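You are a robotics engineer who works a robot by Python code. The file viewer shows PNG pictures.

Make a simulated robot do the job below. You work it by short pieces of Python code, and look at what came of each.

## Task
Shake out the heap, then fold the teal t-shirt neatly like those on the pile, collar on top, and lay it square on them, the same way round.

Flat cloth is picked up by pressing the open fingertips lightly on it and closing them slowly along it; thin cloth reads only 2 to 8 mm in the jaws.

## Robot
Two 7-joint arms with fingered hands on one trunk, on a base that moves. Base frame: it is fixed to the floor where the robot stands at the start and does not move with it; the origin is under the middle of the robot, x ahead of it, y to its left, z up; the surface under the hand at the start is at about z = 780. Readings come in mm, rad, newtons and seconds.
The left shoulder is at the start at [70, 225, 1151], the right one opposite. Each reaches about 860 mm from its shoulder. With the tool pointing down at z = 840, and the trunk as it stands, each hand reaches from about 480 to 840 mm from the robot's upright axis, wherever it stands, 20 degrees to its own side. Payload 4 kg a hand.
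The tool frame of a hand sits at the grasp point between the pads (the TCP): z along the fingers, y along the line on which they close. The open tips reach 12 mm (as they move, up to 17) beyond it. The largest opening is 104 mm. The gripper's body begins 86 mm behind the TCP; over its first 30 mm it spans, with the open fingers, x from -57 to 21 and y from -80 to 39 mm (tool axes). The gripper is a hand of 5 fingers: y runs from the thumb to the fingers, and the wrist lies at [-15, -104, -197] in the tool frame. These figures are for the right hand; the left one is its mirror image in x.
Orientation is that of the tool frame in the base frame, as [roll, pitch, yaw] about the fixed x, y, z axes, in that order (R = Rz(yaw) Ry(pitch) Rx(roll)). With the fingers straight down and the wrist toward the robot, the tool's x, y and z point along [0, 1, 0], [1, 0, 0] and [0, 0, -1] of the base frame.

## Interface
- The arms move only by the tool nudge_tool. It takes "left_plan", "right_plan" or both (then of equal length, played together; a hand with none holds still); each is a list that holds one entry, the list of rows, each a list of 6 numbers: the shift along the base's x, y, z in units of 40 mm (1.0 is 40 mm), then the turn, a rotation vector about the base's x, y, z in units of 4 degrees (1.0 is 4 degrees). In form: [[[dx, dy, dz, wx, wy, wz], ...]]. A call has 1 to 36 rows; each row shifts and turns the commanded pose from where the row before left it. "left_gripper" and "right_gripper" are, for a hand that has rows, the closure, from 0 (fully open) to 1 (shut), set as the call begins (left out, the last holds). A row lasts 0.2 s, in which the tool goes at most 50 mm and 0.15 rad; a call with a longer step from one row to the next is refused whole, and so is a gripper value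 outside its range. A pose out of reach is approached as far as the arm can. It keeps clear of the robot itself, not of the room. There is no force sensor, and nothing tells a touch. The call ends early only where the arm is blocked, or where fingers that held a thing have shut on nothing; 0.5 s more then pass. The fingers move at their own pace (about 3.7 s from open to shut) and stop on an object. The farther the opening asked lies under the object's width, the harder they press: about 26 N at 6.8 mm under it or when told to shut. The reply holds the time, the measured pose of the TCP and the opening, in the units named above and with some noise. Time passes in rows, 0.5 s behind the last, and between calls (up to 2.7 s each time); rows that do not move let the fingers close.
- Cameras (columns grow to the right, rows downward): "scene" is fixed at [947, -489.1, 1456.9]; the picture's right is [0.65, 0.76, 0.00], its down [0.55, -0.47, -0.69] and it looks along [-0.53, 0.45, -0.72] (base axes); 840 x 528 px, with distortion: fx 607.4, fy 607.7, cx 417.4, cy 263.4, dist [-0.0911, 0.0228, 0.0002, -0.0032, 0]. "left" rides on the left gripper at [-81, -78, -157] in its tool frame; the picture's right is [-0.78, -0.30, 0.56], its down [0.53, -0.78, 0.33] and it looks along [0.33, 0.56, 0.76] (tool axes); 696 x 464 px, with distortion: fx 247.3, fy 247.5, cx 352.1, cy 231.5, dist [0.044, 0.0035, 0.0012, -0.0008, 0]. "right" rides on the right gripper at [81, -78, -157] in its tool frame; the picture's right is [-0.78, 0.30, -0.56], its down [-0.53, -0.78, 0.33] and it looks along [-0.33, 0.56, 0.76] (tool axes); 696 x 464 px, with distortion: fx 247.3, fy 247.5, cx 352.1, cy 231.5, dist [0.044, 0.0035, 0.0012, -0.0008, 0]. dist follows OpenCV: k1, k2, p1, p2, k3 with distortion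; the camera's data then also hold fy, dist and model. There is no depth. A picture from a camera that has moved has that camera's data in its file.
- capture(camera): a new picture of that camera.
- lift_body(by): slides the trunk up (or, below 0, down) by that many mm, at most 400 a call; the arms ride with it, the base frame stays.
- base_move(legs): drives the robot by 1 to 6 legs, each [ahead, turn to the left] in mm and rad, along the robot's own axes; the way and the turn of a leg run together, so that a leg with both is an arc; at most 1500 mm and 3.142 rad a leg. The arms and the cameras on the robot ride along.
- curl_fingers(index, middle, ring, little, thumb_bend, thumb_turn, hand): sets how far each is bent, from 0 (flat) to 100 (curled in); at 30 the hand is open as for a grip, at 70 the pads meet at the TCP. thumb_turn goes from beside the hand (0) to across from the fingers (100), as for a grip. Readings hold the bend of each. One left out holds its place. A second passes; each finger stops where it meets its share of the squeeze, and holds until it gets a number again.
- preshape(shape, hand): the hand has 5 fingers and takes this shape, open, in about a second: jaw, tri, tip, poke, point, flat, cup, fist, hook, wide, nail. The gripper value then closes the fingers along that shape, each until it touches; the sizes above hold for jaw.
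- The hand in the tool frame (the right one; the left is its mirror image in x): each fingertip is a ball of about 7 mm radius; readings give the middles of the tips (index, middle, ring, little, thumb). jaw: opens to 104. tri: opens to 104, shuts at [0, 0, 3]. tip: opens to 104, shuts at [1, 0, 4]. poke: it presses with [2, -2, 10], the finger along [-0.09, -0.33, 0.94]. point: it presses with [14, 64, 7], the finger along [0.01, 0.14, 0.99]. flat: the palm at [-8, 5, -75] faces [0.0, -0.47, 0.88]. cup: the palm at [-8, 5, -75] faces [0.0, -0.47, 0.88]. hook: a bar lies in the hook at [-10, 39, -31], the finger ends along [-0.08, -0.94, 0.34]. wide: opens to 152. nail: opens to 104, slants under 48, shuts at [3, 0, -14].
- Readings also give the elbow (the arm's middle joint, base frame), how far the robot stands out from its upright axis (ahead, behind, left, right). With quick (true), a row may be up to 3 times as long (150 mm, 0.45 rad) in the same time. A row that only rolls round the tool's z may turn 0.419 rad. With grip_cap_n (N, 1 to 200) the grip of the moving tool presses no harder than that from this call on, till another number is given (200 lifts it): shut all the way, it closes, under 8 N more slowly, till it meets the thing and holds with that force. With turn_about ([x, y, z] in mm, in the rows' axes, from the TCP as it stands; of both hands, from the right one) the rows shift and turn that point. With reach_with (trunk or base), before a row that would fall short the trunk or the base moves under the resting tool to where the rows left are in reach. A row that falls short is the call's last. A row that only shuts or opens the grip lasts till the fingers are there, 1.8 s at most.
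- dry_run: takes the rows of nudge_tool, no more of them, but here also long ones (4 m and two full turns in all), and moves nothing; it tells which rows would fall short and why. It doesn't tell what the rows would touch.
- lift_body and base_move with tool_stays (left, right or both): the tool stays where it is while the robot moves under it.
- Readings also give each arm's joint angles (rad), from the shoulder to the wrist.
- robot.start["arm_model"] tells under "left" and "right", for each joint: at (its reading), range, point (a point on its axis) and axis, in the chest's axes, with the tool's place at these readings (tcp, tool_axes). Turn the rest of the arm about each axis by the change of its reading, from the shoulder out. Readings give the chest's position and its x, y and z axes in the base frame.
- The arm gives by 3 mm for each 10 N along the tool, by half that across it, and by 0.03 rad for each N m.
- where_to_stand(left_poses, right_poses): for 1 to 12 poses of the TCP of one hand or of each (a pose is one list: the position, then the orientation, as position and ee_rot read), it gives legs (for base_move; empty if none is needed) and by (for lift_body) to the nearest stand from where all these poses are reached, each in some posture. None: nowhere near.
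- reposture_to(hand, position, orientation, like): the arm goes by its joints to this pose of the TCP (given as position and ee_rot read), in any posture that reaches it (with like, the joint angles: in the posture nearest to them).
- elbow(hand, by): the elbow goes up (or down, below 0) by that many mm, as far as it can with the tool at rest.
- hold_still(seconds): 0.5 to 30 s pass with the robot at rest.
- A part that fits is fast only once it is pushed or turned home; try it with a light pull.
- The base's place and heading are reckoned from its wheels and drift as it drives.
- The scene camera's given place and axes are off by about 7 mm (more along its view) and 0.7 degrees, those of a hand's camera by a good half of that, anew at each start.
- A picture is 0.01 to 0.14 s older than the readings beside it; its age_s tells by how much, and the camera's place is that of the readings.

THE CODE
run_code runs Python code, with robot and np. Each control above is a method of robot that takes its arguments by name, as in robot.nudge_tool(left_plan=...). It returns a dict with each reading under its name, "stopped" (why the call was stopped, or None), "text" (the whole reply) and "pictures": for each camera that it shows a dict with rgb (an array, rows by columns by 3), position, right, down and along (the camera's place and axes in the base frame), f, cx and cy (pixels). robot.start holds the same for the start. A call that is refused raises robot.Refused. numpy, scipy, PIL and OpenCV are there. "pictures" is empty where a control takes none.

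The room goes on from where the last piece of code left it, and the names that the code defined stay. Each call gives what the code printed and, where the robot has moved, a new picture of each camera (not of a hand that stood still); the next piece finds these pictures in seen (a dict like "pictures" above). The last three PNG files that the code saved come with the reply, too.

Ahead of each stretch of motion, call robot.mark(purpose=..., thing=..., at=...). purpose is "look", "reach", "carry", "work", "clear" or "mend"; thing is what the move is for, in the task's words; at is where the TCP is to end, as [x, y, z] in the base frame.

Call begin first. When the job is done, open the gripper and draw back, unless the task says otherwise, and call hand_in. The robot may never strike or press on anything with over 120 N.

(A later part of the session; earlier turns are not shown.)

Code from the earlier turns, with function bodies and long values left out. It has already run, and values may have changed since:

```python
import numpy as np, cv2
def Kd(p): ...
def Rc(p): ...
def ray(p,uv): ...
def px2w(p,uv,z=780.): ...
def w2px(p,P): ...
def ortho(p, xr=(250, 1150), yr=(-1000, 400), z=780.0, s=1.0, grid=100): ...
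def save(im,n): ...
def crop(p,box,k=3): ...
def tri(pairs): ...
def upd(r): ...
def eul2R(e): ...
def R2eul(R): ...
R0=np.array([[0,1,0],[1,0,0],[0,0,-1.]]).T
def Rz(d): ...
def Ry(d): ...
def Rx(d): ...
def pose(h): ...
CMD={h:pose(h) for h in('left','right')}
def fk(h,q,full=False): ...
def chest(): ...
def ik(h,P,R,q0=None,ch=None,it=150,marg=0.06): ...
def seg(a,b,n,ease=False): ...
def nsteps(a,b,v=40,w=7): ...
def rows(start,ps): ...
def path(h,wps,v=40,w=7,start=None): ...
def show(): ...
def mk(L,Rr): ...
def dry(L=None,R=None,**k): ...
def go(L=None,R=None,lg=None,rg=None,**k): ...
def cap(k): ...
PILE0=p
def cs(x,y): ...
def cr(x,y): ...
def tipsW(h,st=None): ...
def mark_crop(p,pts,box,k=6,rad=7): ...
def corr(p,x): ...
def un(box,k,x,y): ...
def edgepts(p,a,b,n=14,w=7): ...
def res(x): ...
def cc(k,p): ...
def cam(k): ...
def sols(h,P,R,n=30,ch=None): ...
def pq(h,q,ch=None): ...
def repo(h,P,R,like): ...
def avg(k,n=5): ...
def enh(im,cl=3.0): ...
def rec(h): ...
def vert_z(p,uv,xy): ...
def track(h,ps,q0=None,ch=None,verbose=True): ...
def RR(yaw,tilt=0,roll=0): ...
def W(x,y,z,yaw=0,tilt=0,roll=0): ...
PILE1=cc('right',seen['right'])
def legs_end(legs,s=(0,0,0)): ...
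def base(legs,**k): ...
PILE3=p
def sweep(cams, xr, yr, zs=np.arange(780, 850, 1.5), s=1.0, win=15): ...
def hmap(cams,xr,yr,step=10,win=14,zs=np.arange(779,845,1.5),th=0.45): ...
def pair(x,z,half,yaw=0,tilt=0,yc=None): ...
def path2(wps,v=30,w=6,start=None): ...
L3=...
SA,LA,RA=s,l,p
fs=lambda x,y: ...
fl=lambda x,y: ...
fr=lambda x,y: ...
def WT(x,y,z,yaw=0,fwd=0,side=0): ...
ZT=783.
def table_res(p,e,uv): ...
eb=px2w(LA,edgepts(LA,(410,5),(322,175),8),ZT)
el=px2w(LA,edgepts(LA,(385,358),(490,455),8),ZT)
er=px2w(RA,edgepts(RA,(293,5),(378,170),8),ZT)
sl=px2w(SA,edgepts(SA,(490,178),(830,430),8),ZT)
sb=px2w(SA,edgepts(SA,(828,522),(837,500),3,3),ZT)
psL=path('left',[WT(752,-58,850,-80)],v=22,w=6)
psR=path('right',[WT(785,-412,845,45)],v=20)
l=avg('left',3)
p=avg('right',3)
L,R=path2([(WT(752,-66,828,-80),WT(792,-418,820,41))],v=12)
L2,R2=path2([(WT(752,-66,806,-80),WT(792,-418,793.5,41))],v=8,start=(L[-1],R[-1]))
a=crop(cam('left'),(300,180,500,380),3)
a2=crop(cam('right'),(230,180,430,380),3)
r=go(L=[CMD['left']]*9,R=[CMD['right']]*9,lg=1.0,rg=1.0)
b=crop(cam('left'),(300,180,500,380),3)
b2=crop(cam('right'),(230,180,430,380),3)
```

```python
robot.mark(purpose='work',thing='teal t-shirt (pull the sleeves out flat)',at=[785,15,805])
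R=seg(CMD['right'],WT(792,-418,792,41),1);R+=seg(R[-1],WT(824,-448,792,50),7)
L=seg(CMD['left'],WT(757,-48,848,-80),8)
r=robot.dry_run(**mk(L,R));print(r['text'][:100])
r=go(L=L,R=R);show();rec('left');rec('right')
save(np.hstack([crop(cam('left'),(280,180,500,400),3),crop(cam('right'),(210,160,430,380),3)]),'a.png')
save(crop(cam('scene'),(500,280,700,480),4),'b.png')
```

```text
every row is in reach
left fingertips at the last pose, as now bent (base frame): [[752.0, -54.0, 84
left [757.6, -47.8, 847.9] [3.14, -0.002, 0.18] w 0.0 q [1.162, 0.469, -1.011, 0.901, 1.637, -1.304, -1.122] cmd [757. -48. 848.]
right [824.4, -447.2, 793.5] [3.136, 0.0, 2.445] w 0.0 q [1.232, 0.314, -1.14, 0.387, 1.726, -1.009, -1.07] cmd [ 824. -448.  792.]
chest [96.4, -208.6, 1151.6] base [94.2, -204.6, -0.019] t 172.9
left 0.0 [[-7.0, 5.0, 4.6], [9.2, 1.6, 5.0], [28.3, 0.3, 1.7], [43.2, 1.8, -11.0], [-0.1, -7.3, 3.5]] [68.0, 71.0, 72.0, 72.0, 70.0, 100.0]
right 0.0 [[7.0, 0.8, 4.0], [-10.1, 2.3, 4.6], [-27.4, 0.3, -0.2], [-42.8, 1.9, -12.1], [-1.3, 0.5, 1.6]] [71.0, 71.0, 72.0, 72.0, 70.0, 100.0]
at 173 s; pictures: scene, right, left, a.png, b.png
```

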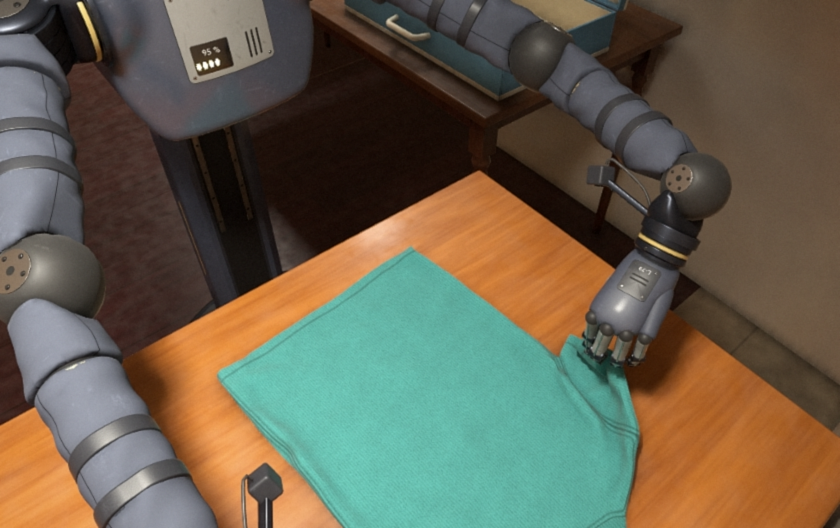

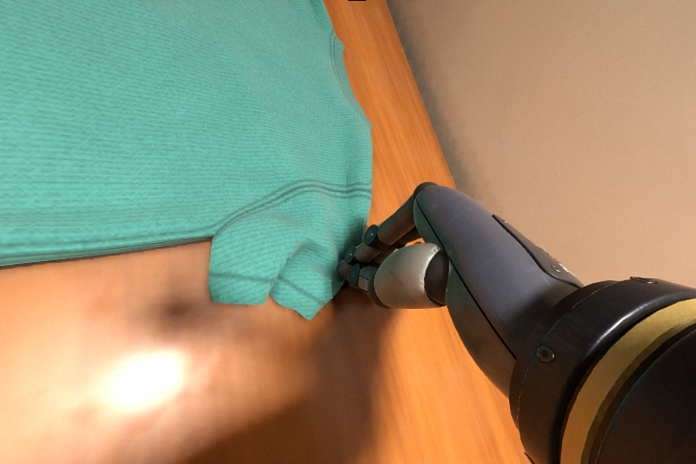

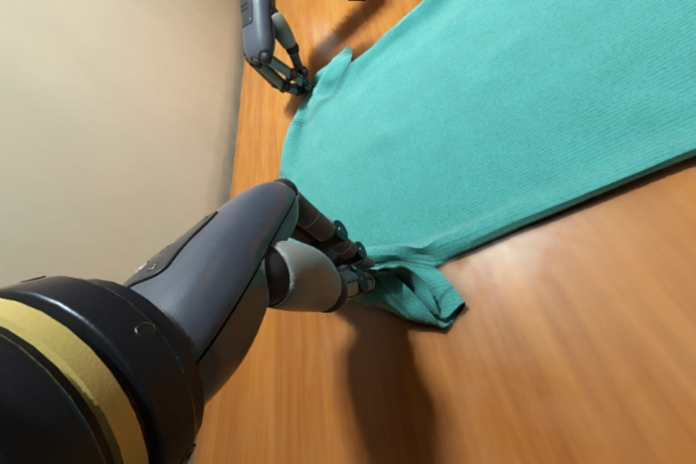

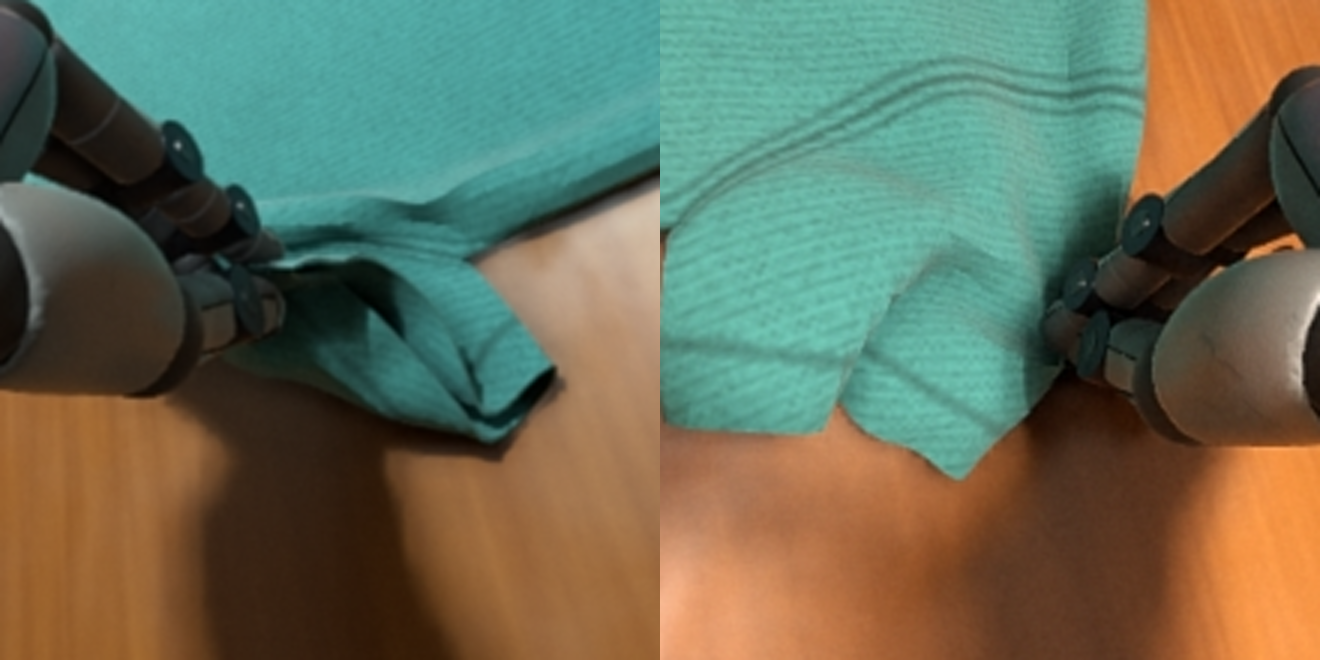

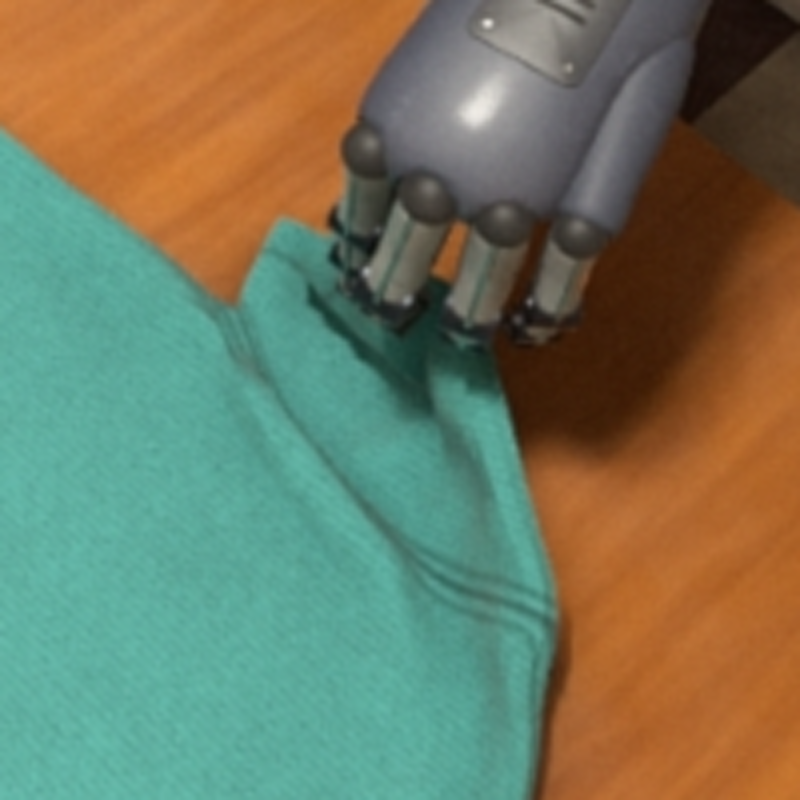

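```python
L=path('left',[WT(768,-20,848,-78,2),WT(782,8,822,-72,4),WT(788,16,806,-70,5)],v=13)
R=seg(CMD['right'],WT(838,-447,792,50,8),4)
R+=path('right',[WT(832,-447,830,50,10)],v=14,start=R[-1])
R+=path('right',[WT(740,-430,900,55,3)],v=28,start=R[-1])
print(len(L),len(R))
r=robot.dry_run(**mk(L,R));print(r['text'][:100])
if 'every row is in reach' in r['text']:
    r=go(L=L,R=R);show();rec('left')
    l=avg('left',3);s=avg('scene',3);p=avg('right',3)
    save(ortho(s,xr=(380,950),yr=(-520,80),z=790,s=1.7,grid=50),'a.png')
    save(np.hstack([ortho(q,xr=(500,950),yr=(-520,80),z=790,s=1.3,grid=50) for q in(l,p)]),'b.png')
```

```text
9 12
every row is in reach
left fingertips at the last pose, as now bent (base frame): [[785.0, 9.0, 800.
left [788.5, 15.7, 805.2] [3.115, -0.084, 0.346] w 0.0 q [1.096, 0.506, -0.953, 0.777, 1.614, -1.154, -1.223] cmd [788.  16. 806.]
right [739.8, -430.0, 900.7] [3.112, 0.045, 2.533] w 0.0 q [1.265, 0.763, -1.237, 1.321, 1.627, -1.016, -0.56] cmd [ 740. -430.  900.]
chest [96.5, -209.0, 1151.2] base [94.2, -204.6, -0.019] t 175.9
left 0.0 [[-7.0, 5.0, 4.6], [9.2, 1.6, 5.0], [28.3, 0.3, 1.7], [43.2, 1.8, -11.0], [-0.1, -7.3, 3.5]] [68.0, 71.0, 72.0, 72.0, 70.0, 100.0]
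at 176 s; pictures: scene, right, left, a.png, b.png
```

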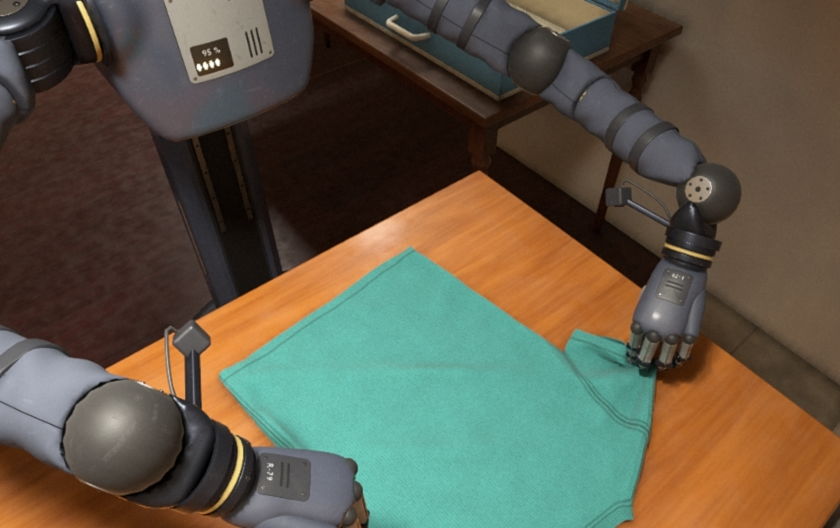

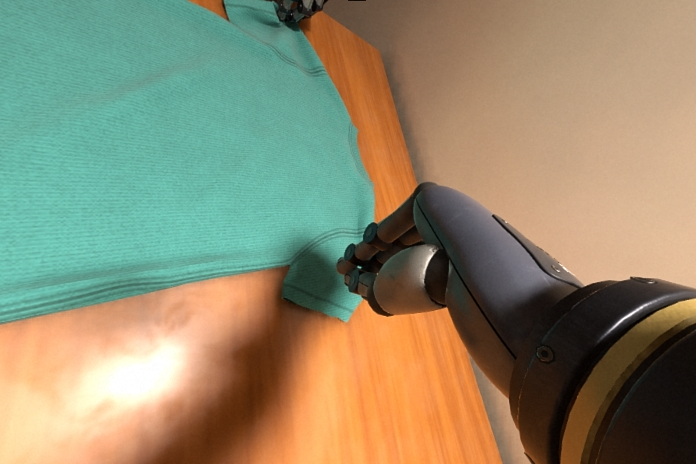

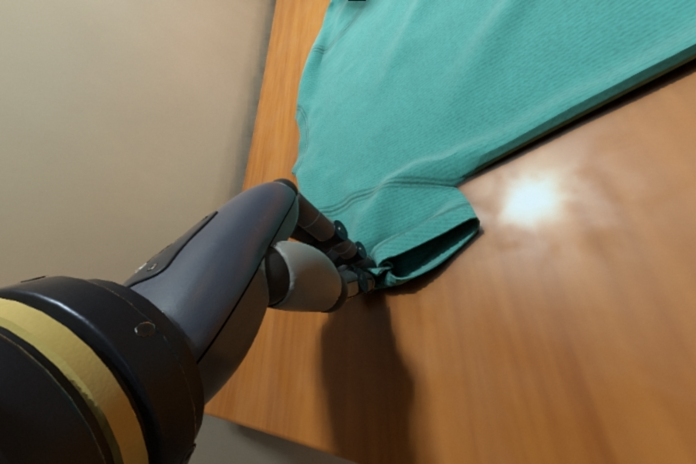

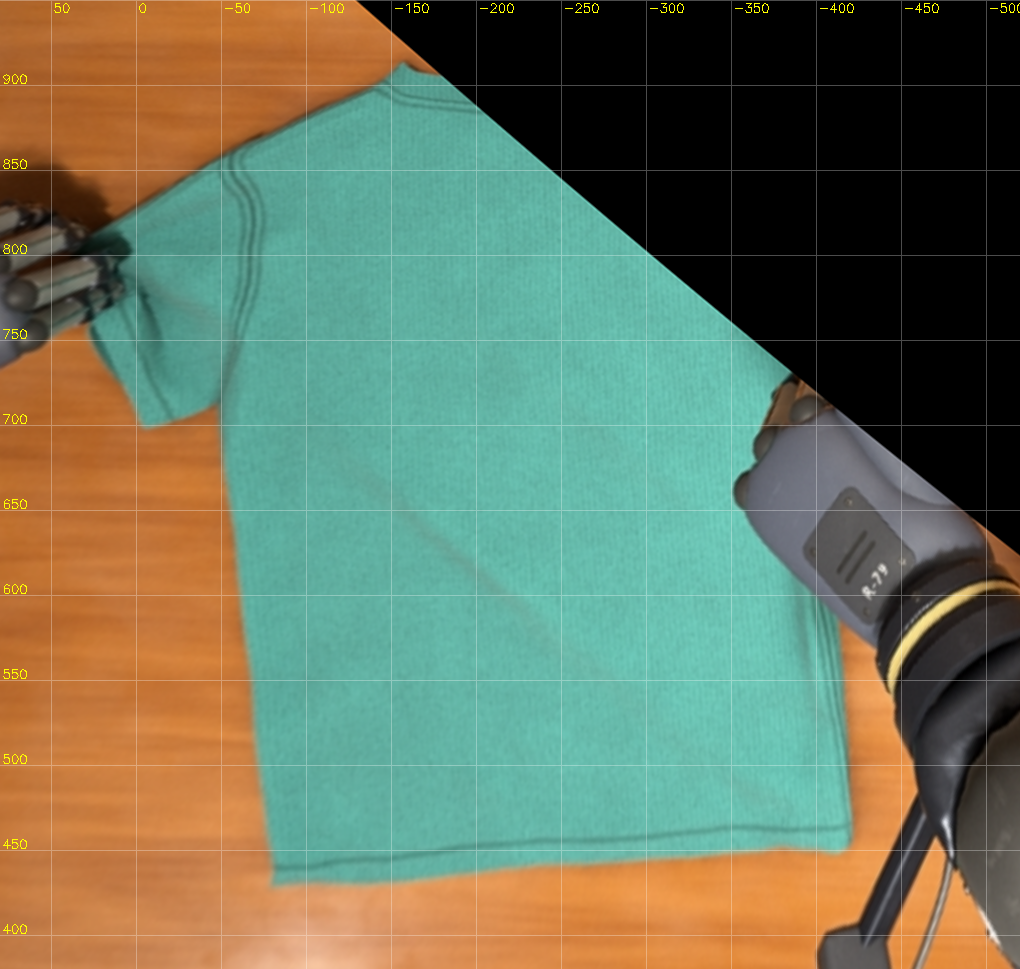

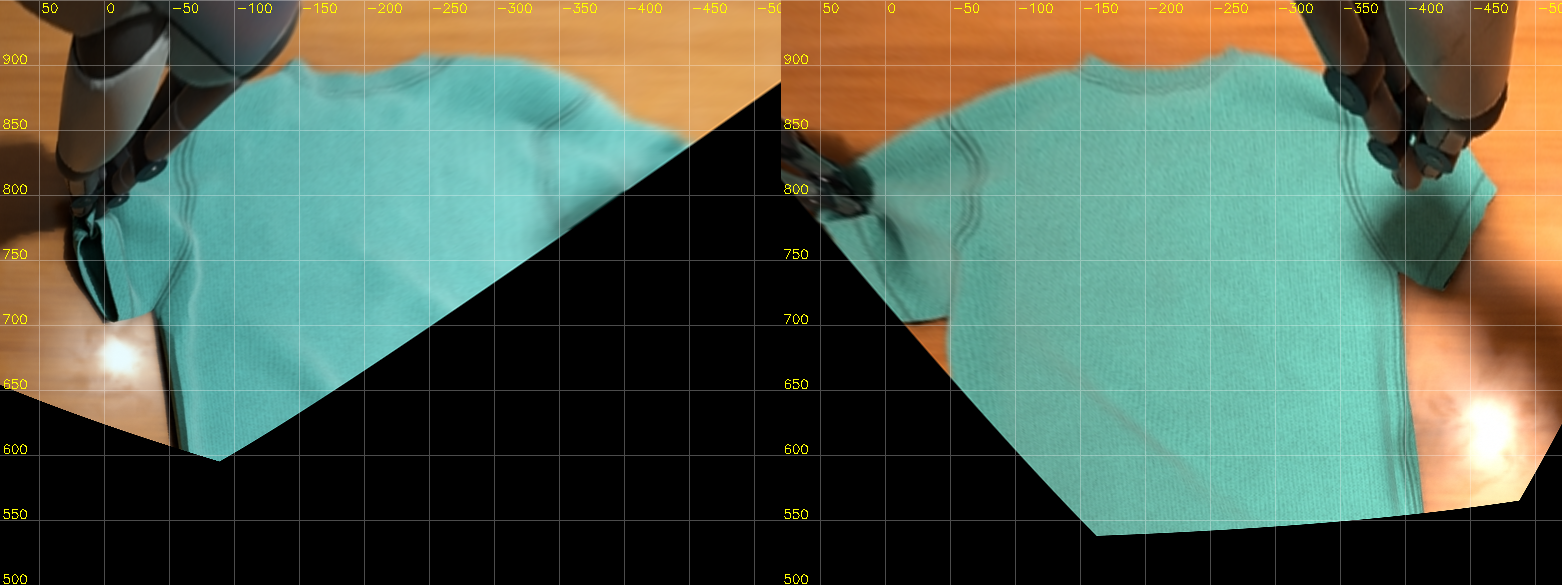

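```python
SB,LB,RB=s,l,p
PP0=cc('right',PILE0)
ims=[]
for z in(830,845):
    ims.append(np.hstack([ortho(q,xr=(620,960),yr=(-1280,-940),z=z,s=1.15,grid=50) for q in(PP0,PILE1,PILE3,L3)]))
save(np.vstack(ims),'a.png')
save(crop(PILE3,(420,310,550,464),6),'b.png')
save(crop(PILE1,(255,200,355,280),9),'c.png')
```

```text
Traceback (most recent call last):
  File "code66", line 6, in <module>
    ims.append(np.hstack([ortho(q,xr=(620,960),yr=(-1280,-940),z=z,s=1.15,grid=50) for q in(PP0,PILE1,PILE3,L3)]))
                          ~~~~~^^^^^^^^^^^^^^^^^^^^^^^^^^^^^^^^^^^^^^^^^^^^^^^^^^^
  File "code2", line 32, in ortho
    uv=w2px(p,np.c_[X.ravel(),Y.ravel(),np.full(X.size,z)]).astype(np.float32)
       ~~~~^^^^^^^^^^^^^^^^^^^^^^^^^^^^^^^^^^^^^^^^^^^^^^^^
  File "code2", line 17, in w2px
    c=(P-np.array(p['position']))@Rc(p).T
                  ~^^^^^^^^^^^^
TypeError: list indices must be integers or slices, not str
at 176 s; pictures: none, as the robot has not moved
```

```python
ims=[]
for z in(830,845):
    ims.append(np.hstack([ortho(q,xr=(620,960),yr=(-1280,-940),z=z,s=1.5,grid=50) for q in(PP0,PILE1,PILE3)]))
save(np.vstack(ims),'a.png')
save(crop(PILE3,(420,310,550,464),6),'b.png')
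save(crop(PILE1,(255,200,355,280),9),'c.png')
```

```text
at 176 s; pictures: a.png, b.png, c.png
```

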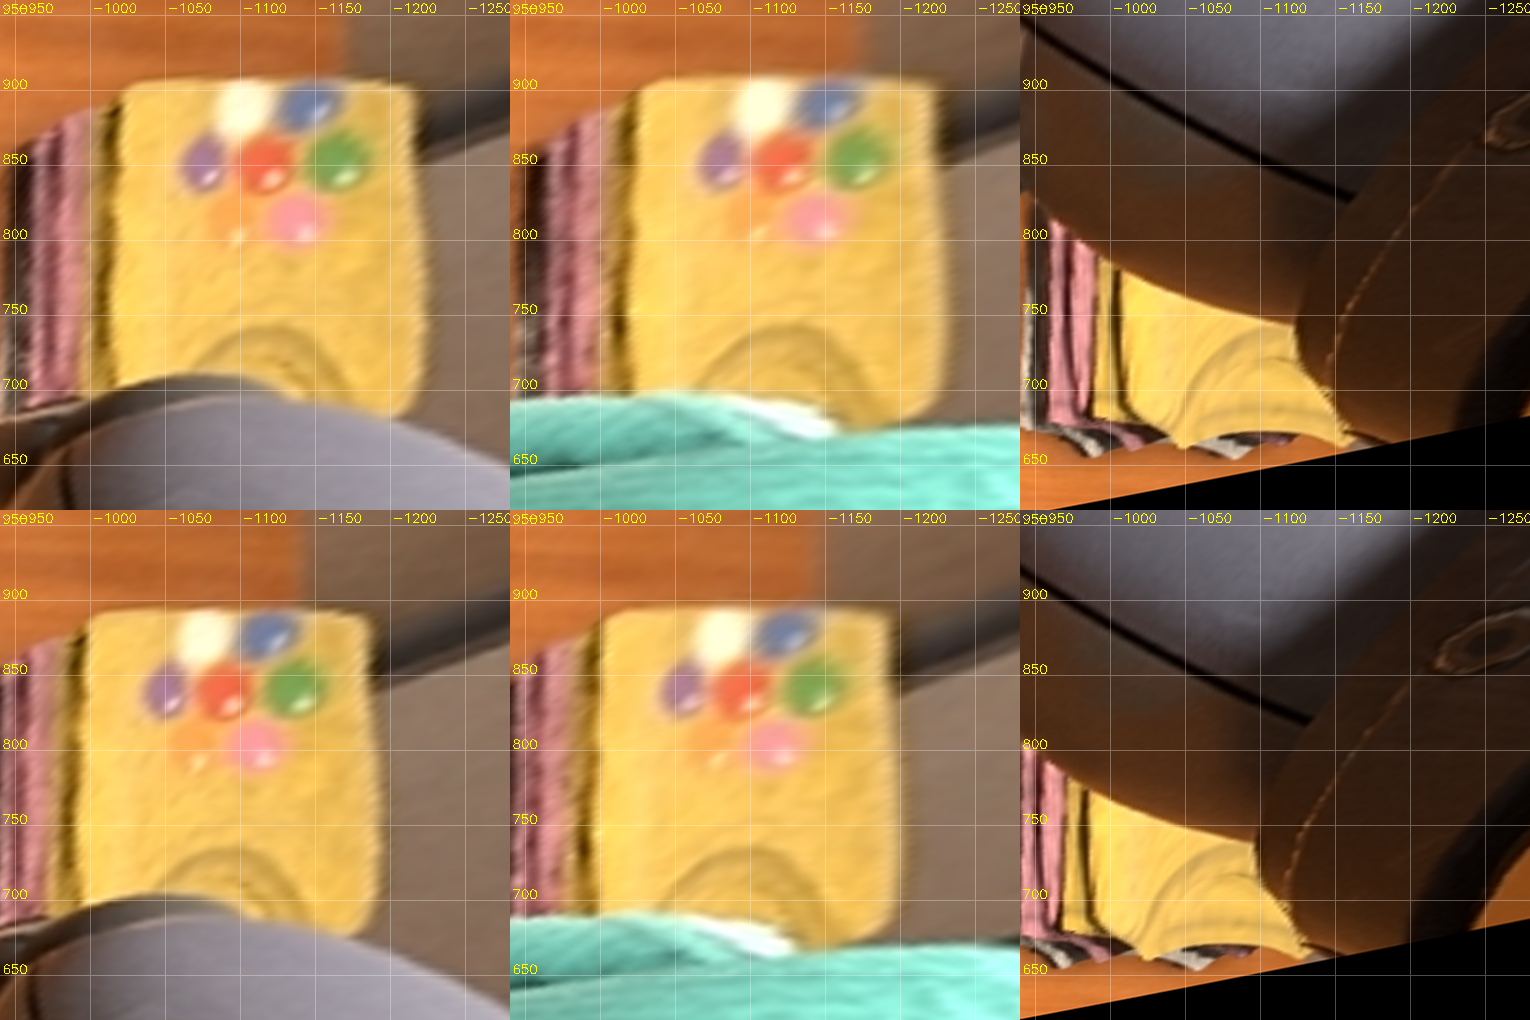

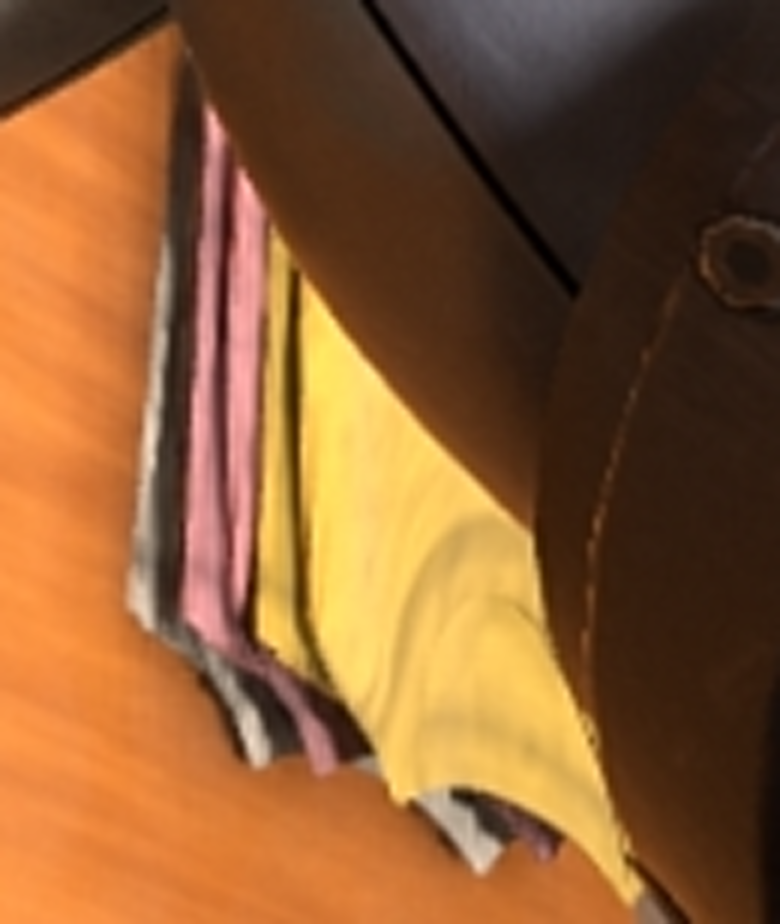

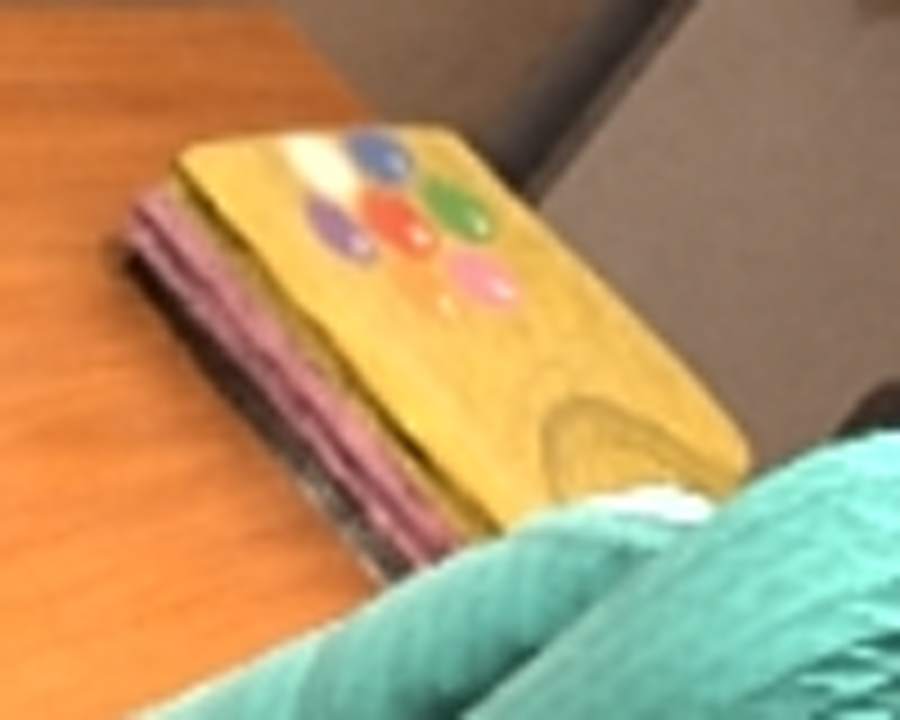

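```python
psR=path('right',[WT(600,-290,900,75),WT(480,-130,880,90),WT(455,-84,840,92)],v=32,w=6)
R2=path('right',[WT(455,-84,794,92)],v=12,start=psR[-1])
def arc(p0,p1,h,n,y0,y1,f0=0,f1=0,s0=0,s1=0):
    out=[]
    for i in range(1,n+1):
        t=i/n;th=np.pi*t;u=(1-np.cos(th))/2
        P=np.array(p0)*(1-u)+np.array(p1)*u+np.array([0,0,h*np.sin(th)])
        out.append(WT(*P,y0+(y1-y0)*u,f0+(f1-f0)*u,s0+(s1-s0)*u))
    return out
FL=arc([788,16,806],[809,-241,812],112,18,-70,-45,5,14)
FR=arc([455,-84,794],[465,-200,812],50,18,92,92)
track('right',psR+R2+FR);track('left',FL)
r=robot.dry_run(**mk(None,psR+R2));print(r['text'][:400])
k=len(psR+R2)
r=robot.dry_run(**mk([CMD['left']]*k+FL[1::2],psR+R2+FR[1::2]));print(r['text'][:600])
```

```text
38 [ 465. -200.  812.] 0 0 [ 0.94  0.57 -1.33  2.02  1.23 -1.06 -0.31] marg 0.5 j 4 elbow [ 402. -595.  985.]
17 [ 809. -241.  812.] 0 0 [ 1.07  0.16 -1.16  1.01  0.83 -0.74 -0.01] marg 0.57 j 2 elbow [ 459.   52. 1002.]
every row is in reach
right fingertips at the last pose, as now bent (base frame): [[448.0, -80.0, 789.0], [468.0, -79.0, 790.0], [484.0, -79.0, 794.0], [499.0, -76.0, 806.0], [458.0, -86.0, 793.0]]
every row is in reach
left fingertips at the last pose, as now bent (base frame): [[810.0, -250.0, 806.0], [819.0, -236.0, 808.0], [829.0, -221.0, 815.0], [838.0, -212.0, 831.0], [806.0, -236.0, 806.0]]
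right fingertips at the last pose, as now bent (base frame): [[458.0, -196.0, 807.0], [478.0, -195.0, 808.0], [494.0, -195.0, 812.0], [509.0, -192.0, 824.0], [468.0, -202.0, 811.0]]
at 176 s; pictures: scene
```

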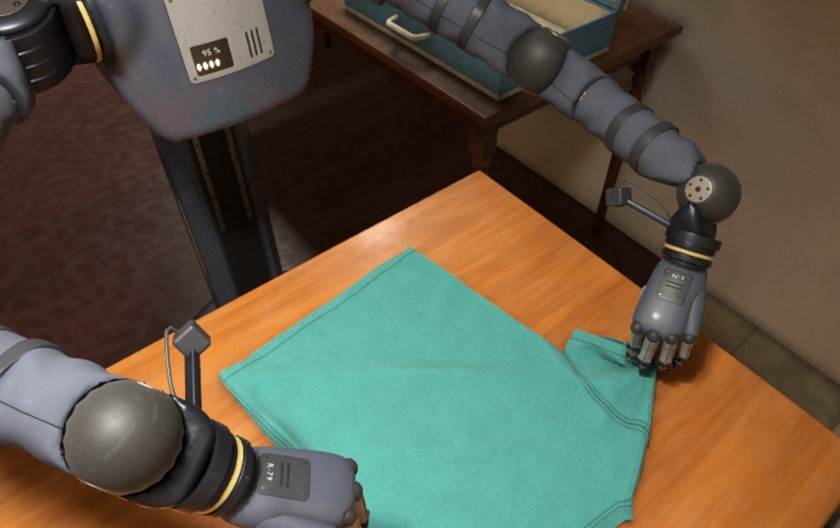

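```python
robot.mark(purpose='reach',thing='teal t-shirt (left hem corner)',at=[455,-84,794])
r=go(R=psR,rg=0.6);show();rec('right')
p=avg('right',3);s=avg('scene',3)
save(mark_crop(p,tipsW('right')+[0,0,-46],(200,170,440,410),4),'a.png')
save(np.hstack([ortho(q,xr=(400,560),yr=(-180,-20),z=790,s=4,grid=20) for q in(SB,p)]),'b.png')
H,Q=hmap([SB,p],(430,490),(-130,-70),zs=np.arange(781,815,1.),th=0.5,win=10)
```

```text
left [788.7, 16.0, 804.9] [3.115, -0.084, 0.346] w 0.0 q [1.096, 0.506, -0.953, 0.775, 1.614, -1.154, -1.225] cmd [788.  16. 806.]
right [455.9, -83.9, 839.8] [-3.138, 0.0, -3.108] w 41.3 q [1.176, 0.232, -1.532, 1.862, 1.196, -0.984, -0.016] cmd [455. -84. 840.]
chest [96.7, -208.8, 1151.8] base [94.2, -204.6, -0.019] t 179.8
right 41.3 [[5.7, 28.3, 4.5], [-11.1, 28.0, 4.3], [-27.6, 29.1, 0.6], [-42.5, 30.5, -11.9], [1.0, -29.2, 3.1]] [53.0, 53.0, 54.0, 54.0, 54.0, 100.0]
     -70  -80  -90 -100 -110 -120 -130
490   33   12    6    .    .    .    .
480    2   11    6    .   29    .   25
470    1   11    8    .   29    7    .
460   10   11   22   23    .   20    .
450    8    8    .   20   13    9   31
440    9    1   15   13   11    8    8
430    .   15   15    9    8    9   24
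at 180 s; pictures: scene, right, a.png, b.png
```

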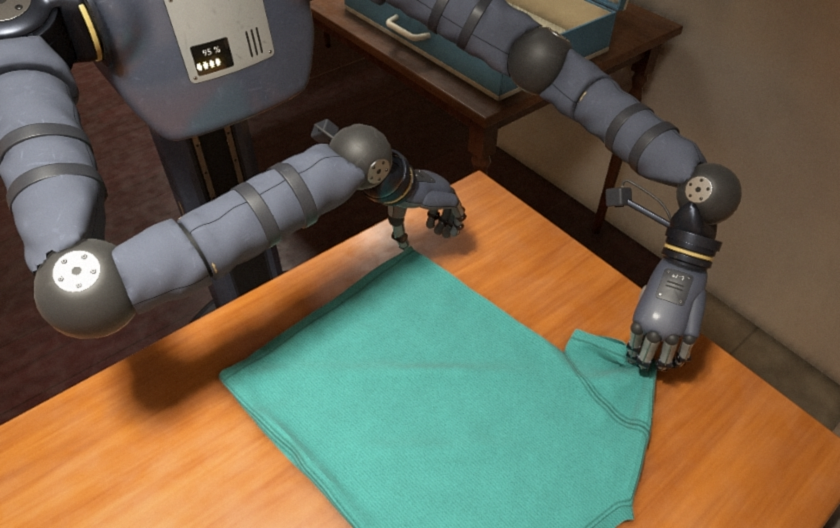

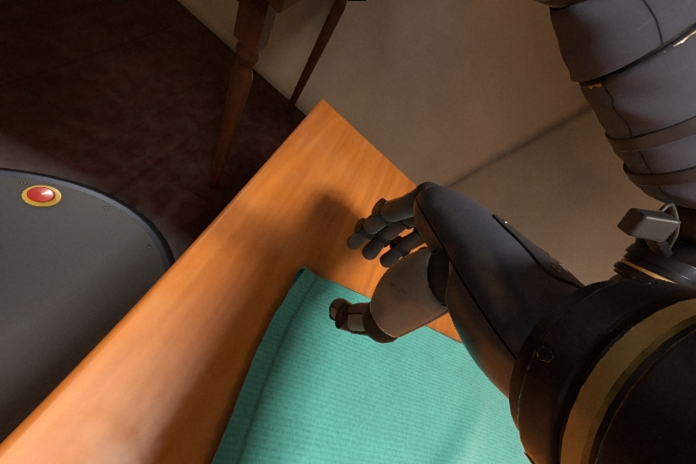

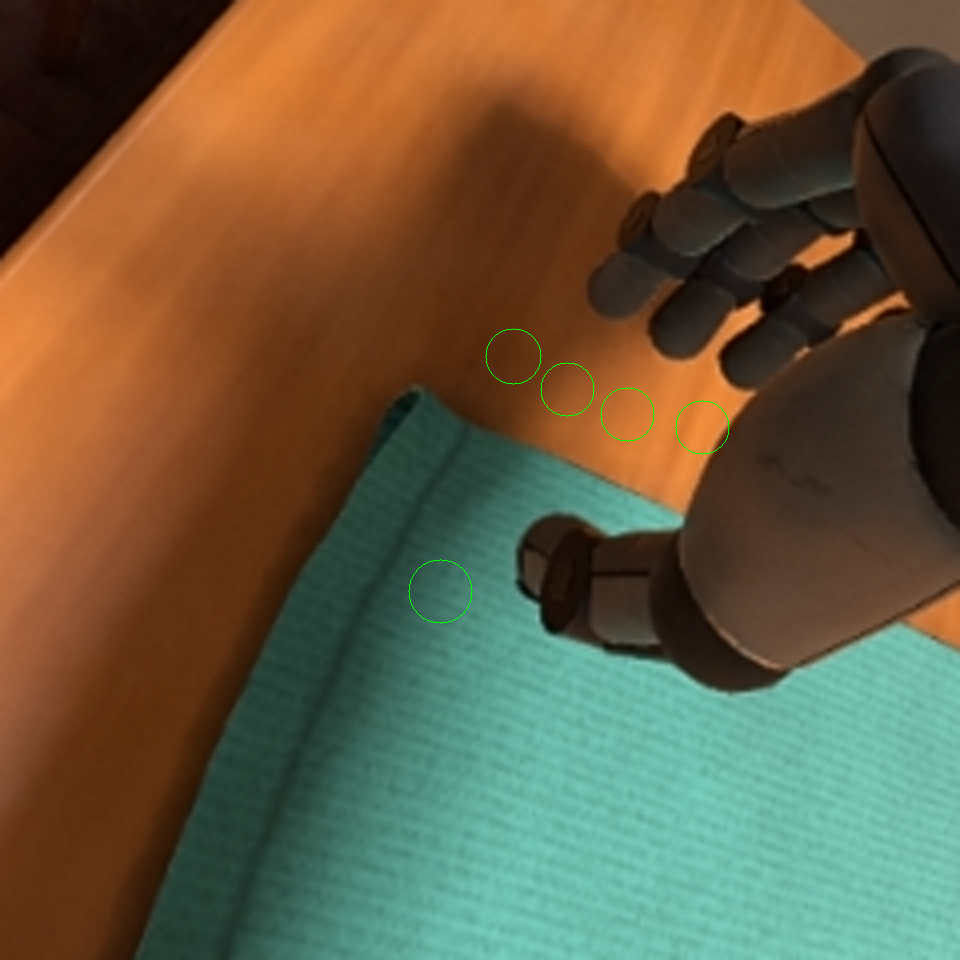

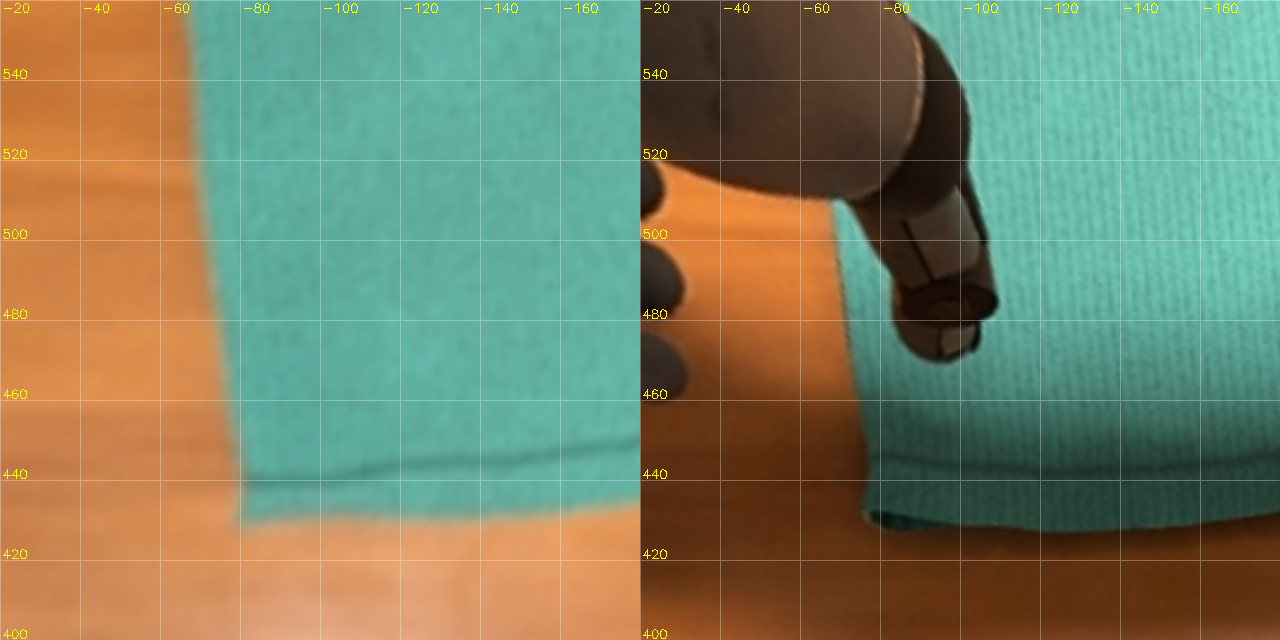

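```python
R=path('right',[WT(455,-80,812,93)],v=14);R+=path('right',[WT(455,-80,793.5,93)],v=7,start=R[-1])
r=go(R=R);show();a=crop(cam('right'),(230,180,430,380),3)
R=seg(CMD['right'],WT(454,-89,793.5,93),7);R+=[R[-1]]*3
r=go(R=R,rg=1.0);rec('right');b=crop(cam('right'),(230,180,430,380),3)
save(np.hstack([a,b]),'a.png')
```

```text
left [788.7, 16.0, 805.0] [3.115, -0.084, 0.346] w 0.0 q [1.096, 0.506, -0.953, 0.775, 1.614, -1.154, -1.225] cmd [788.  16. 806.]
right [456.5, -79.8, 793.5] [-3.14, 0.0, -3.091] w 41.3 q [1.101, 0.216, -1.581, 1.78, 1.154, -0.916, -0.091] cmd [455.  -80.  793.5]
chest [96.7, -208.9, 1151.8] base [94.2, -204.6, -0.019] t 181.4
right 0.0 [[7.5, 1.1, 4.2], [-11.3, 1.5, 4.3], [-28.4, -1.7, 0.2], [-42.9, 1.6, -11.8], [-1.7, -8.8, 3.0]] [70.0, 71.0, 72.0, 72.0, 70.0, 100.0]
at 184 s; pictures: scene, right, a.png
```

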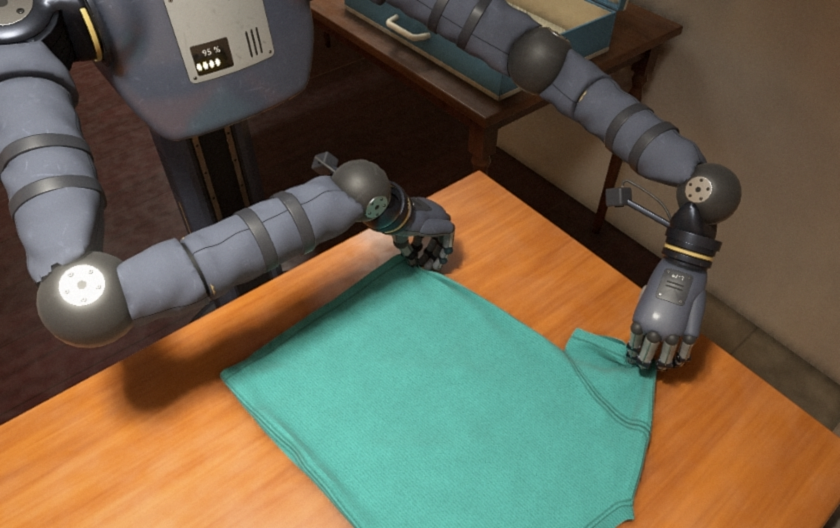

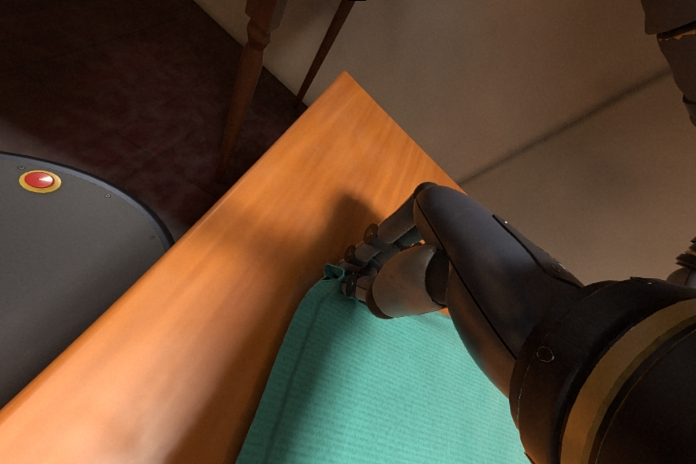

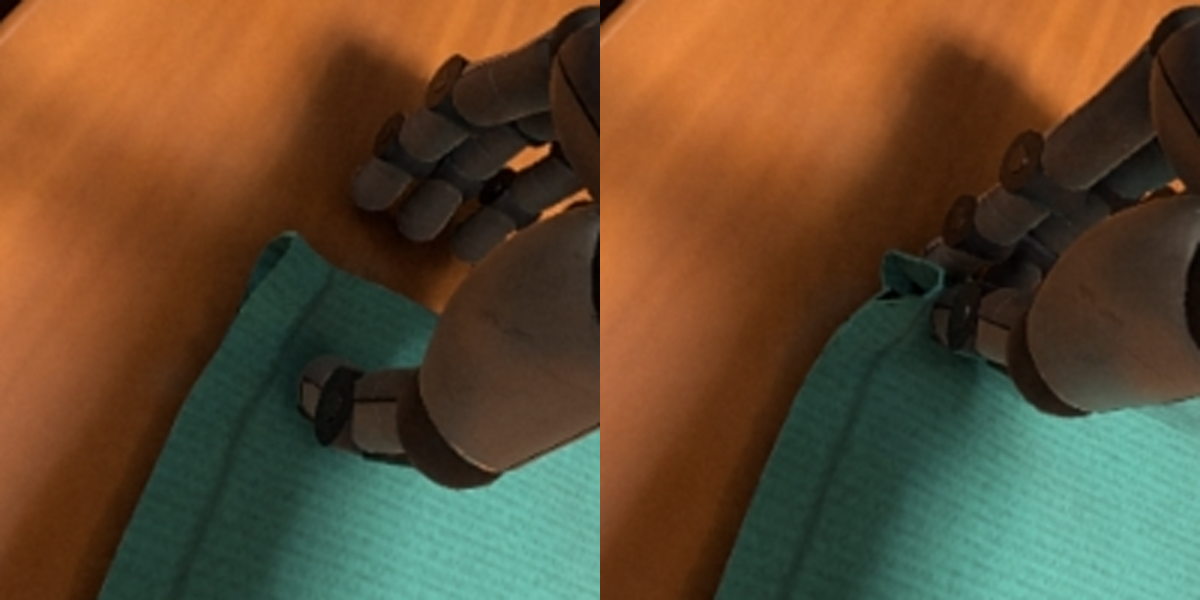

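```python
robot.mark(purpose='work',thing='teal t-shirt (fold the left side in)',at=[808,-236,812])
FL=arc([788,16,806],[808,-234,814],110,18,-70,-45,5,14)
FR=arc([454,-89,795],[462,-188,814],42,18,93,93,0,0,0,25)
r=robot.dry_run(**mk(FL,FR));print(r['text'][:100])
r=go(L=FL,R=FR);show();rec('left');rec('right')
l=avg('left',3);s=avg('scene',3);p=avg('right',3)
save(ortho(s,xr=(380,950),yr=(-460,0),z=795,s=1.7,grid=50),'a.png')
save(np.hstack([ortho(l,xr=(560,950),yr=(-400,-50),z=797,s=1.8,grid=50),ortho(p,xr=(380,770),yr=(-400,-50),z=797,s=1.8,grid=50)]),'b.png')
```

```text
every row is in reach
left fingertips at the last pose, as now bent (base frame): [[809.0, -242.0, 8
left [808.6, -233.8, 813.7] [2.968, -0.177, 0.801] w 0.0 q [1.105, 0.199, -1.222, 1.033, 0.857, -0.719, 0.028] cmd [ 808. -234.  814.]
right [463.5, -188.3, 814.4] [2.705, 0.027, -3.097] w 0.0 q [0.867, 0.738, -1.403, 1.977, 1.691, -0.552, -0.864] cmd [ 462. -188.  814.]
chest [96.6, -209.1, 1151.8] base [94.2, -204.6, -0.019] t 188.0
left 0.0 [[-7.0, 5.0, 4.6], [9.2, 1.6, 5.0], [28.3, 0.3, 1.7], [43.2, 1.8, -11.0], [-1.4, -7.1, 4.0]] [68.0, 71.0, 72.0, 72.0, 70.0, 100.0]
right 0.0 [[7.5, 1.1, 4.2], [-11.7, 1.8, 4.0], [-28.4, -1.7, 0.2], [-42.9, 1.6, -11.8], [-1.7, -8.8, 3.0]] [70.0, 71.0, 72.0, 72.0, 70.0, 100.0]
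at 188 s; pictures: scene, right, left, a.png, b.png
```

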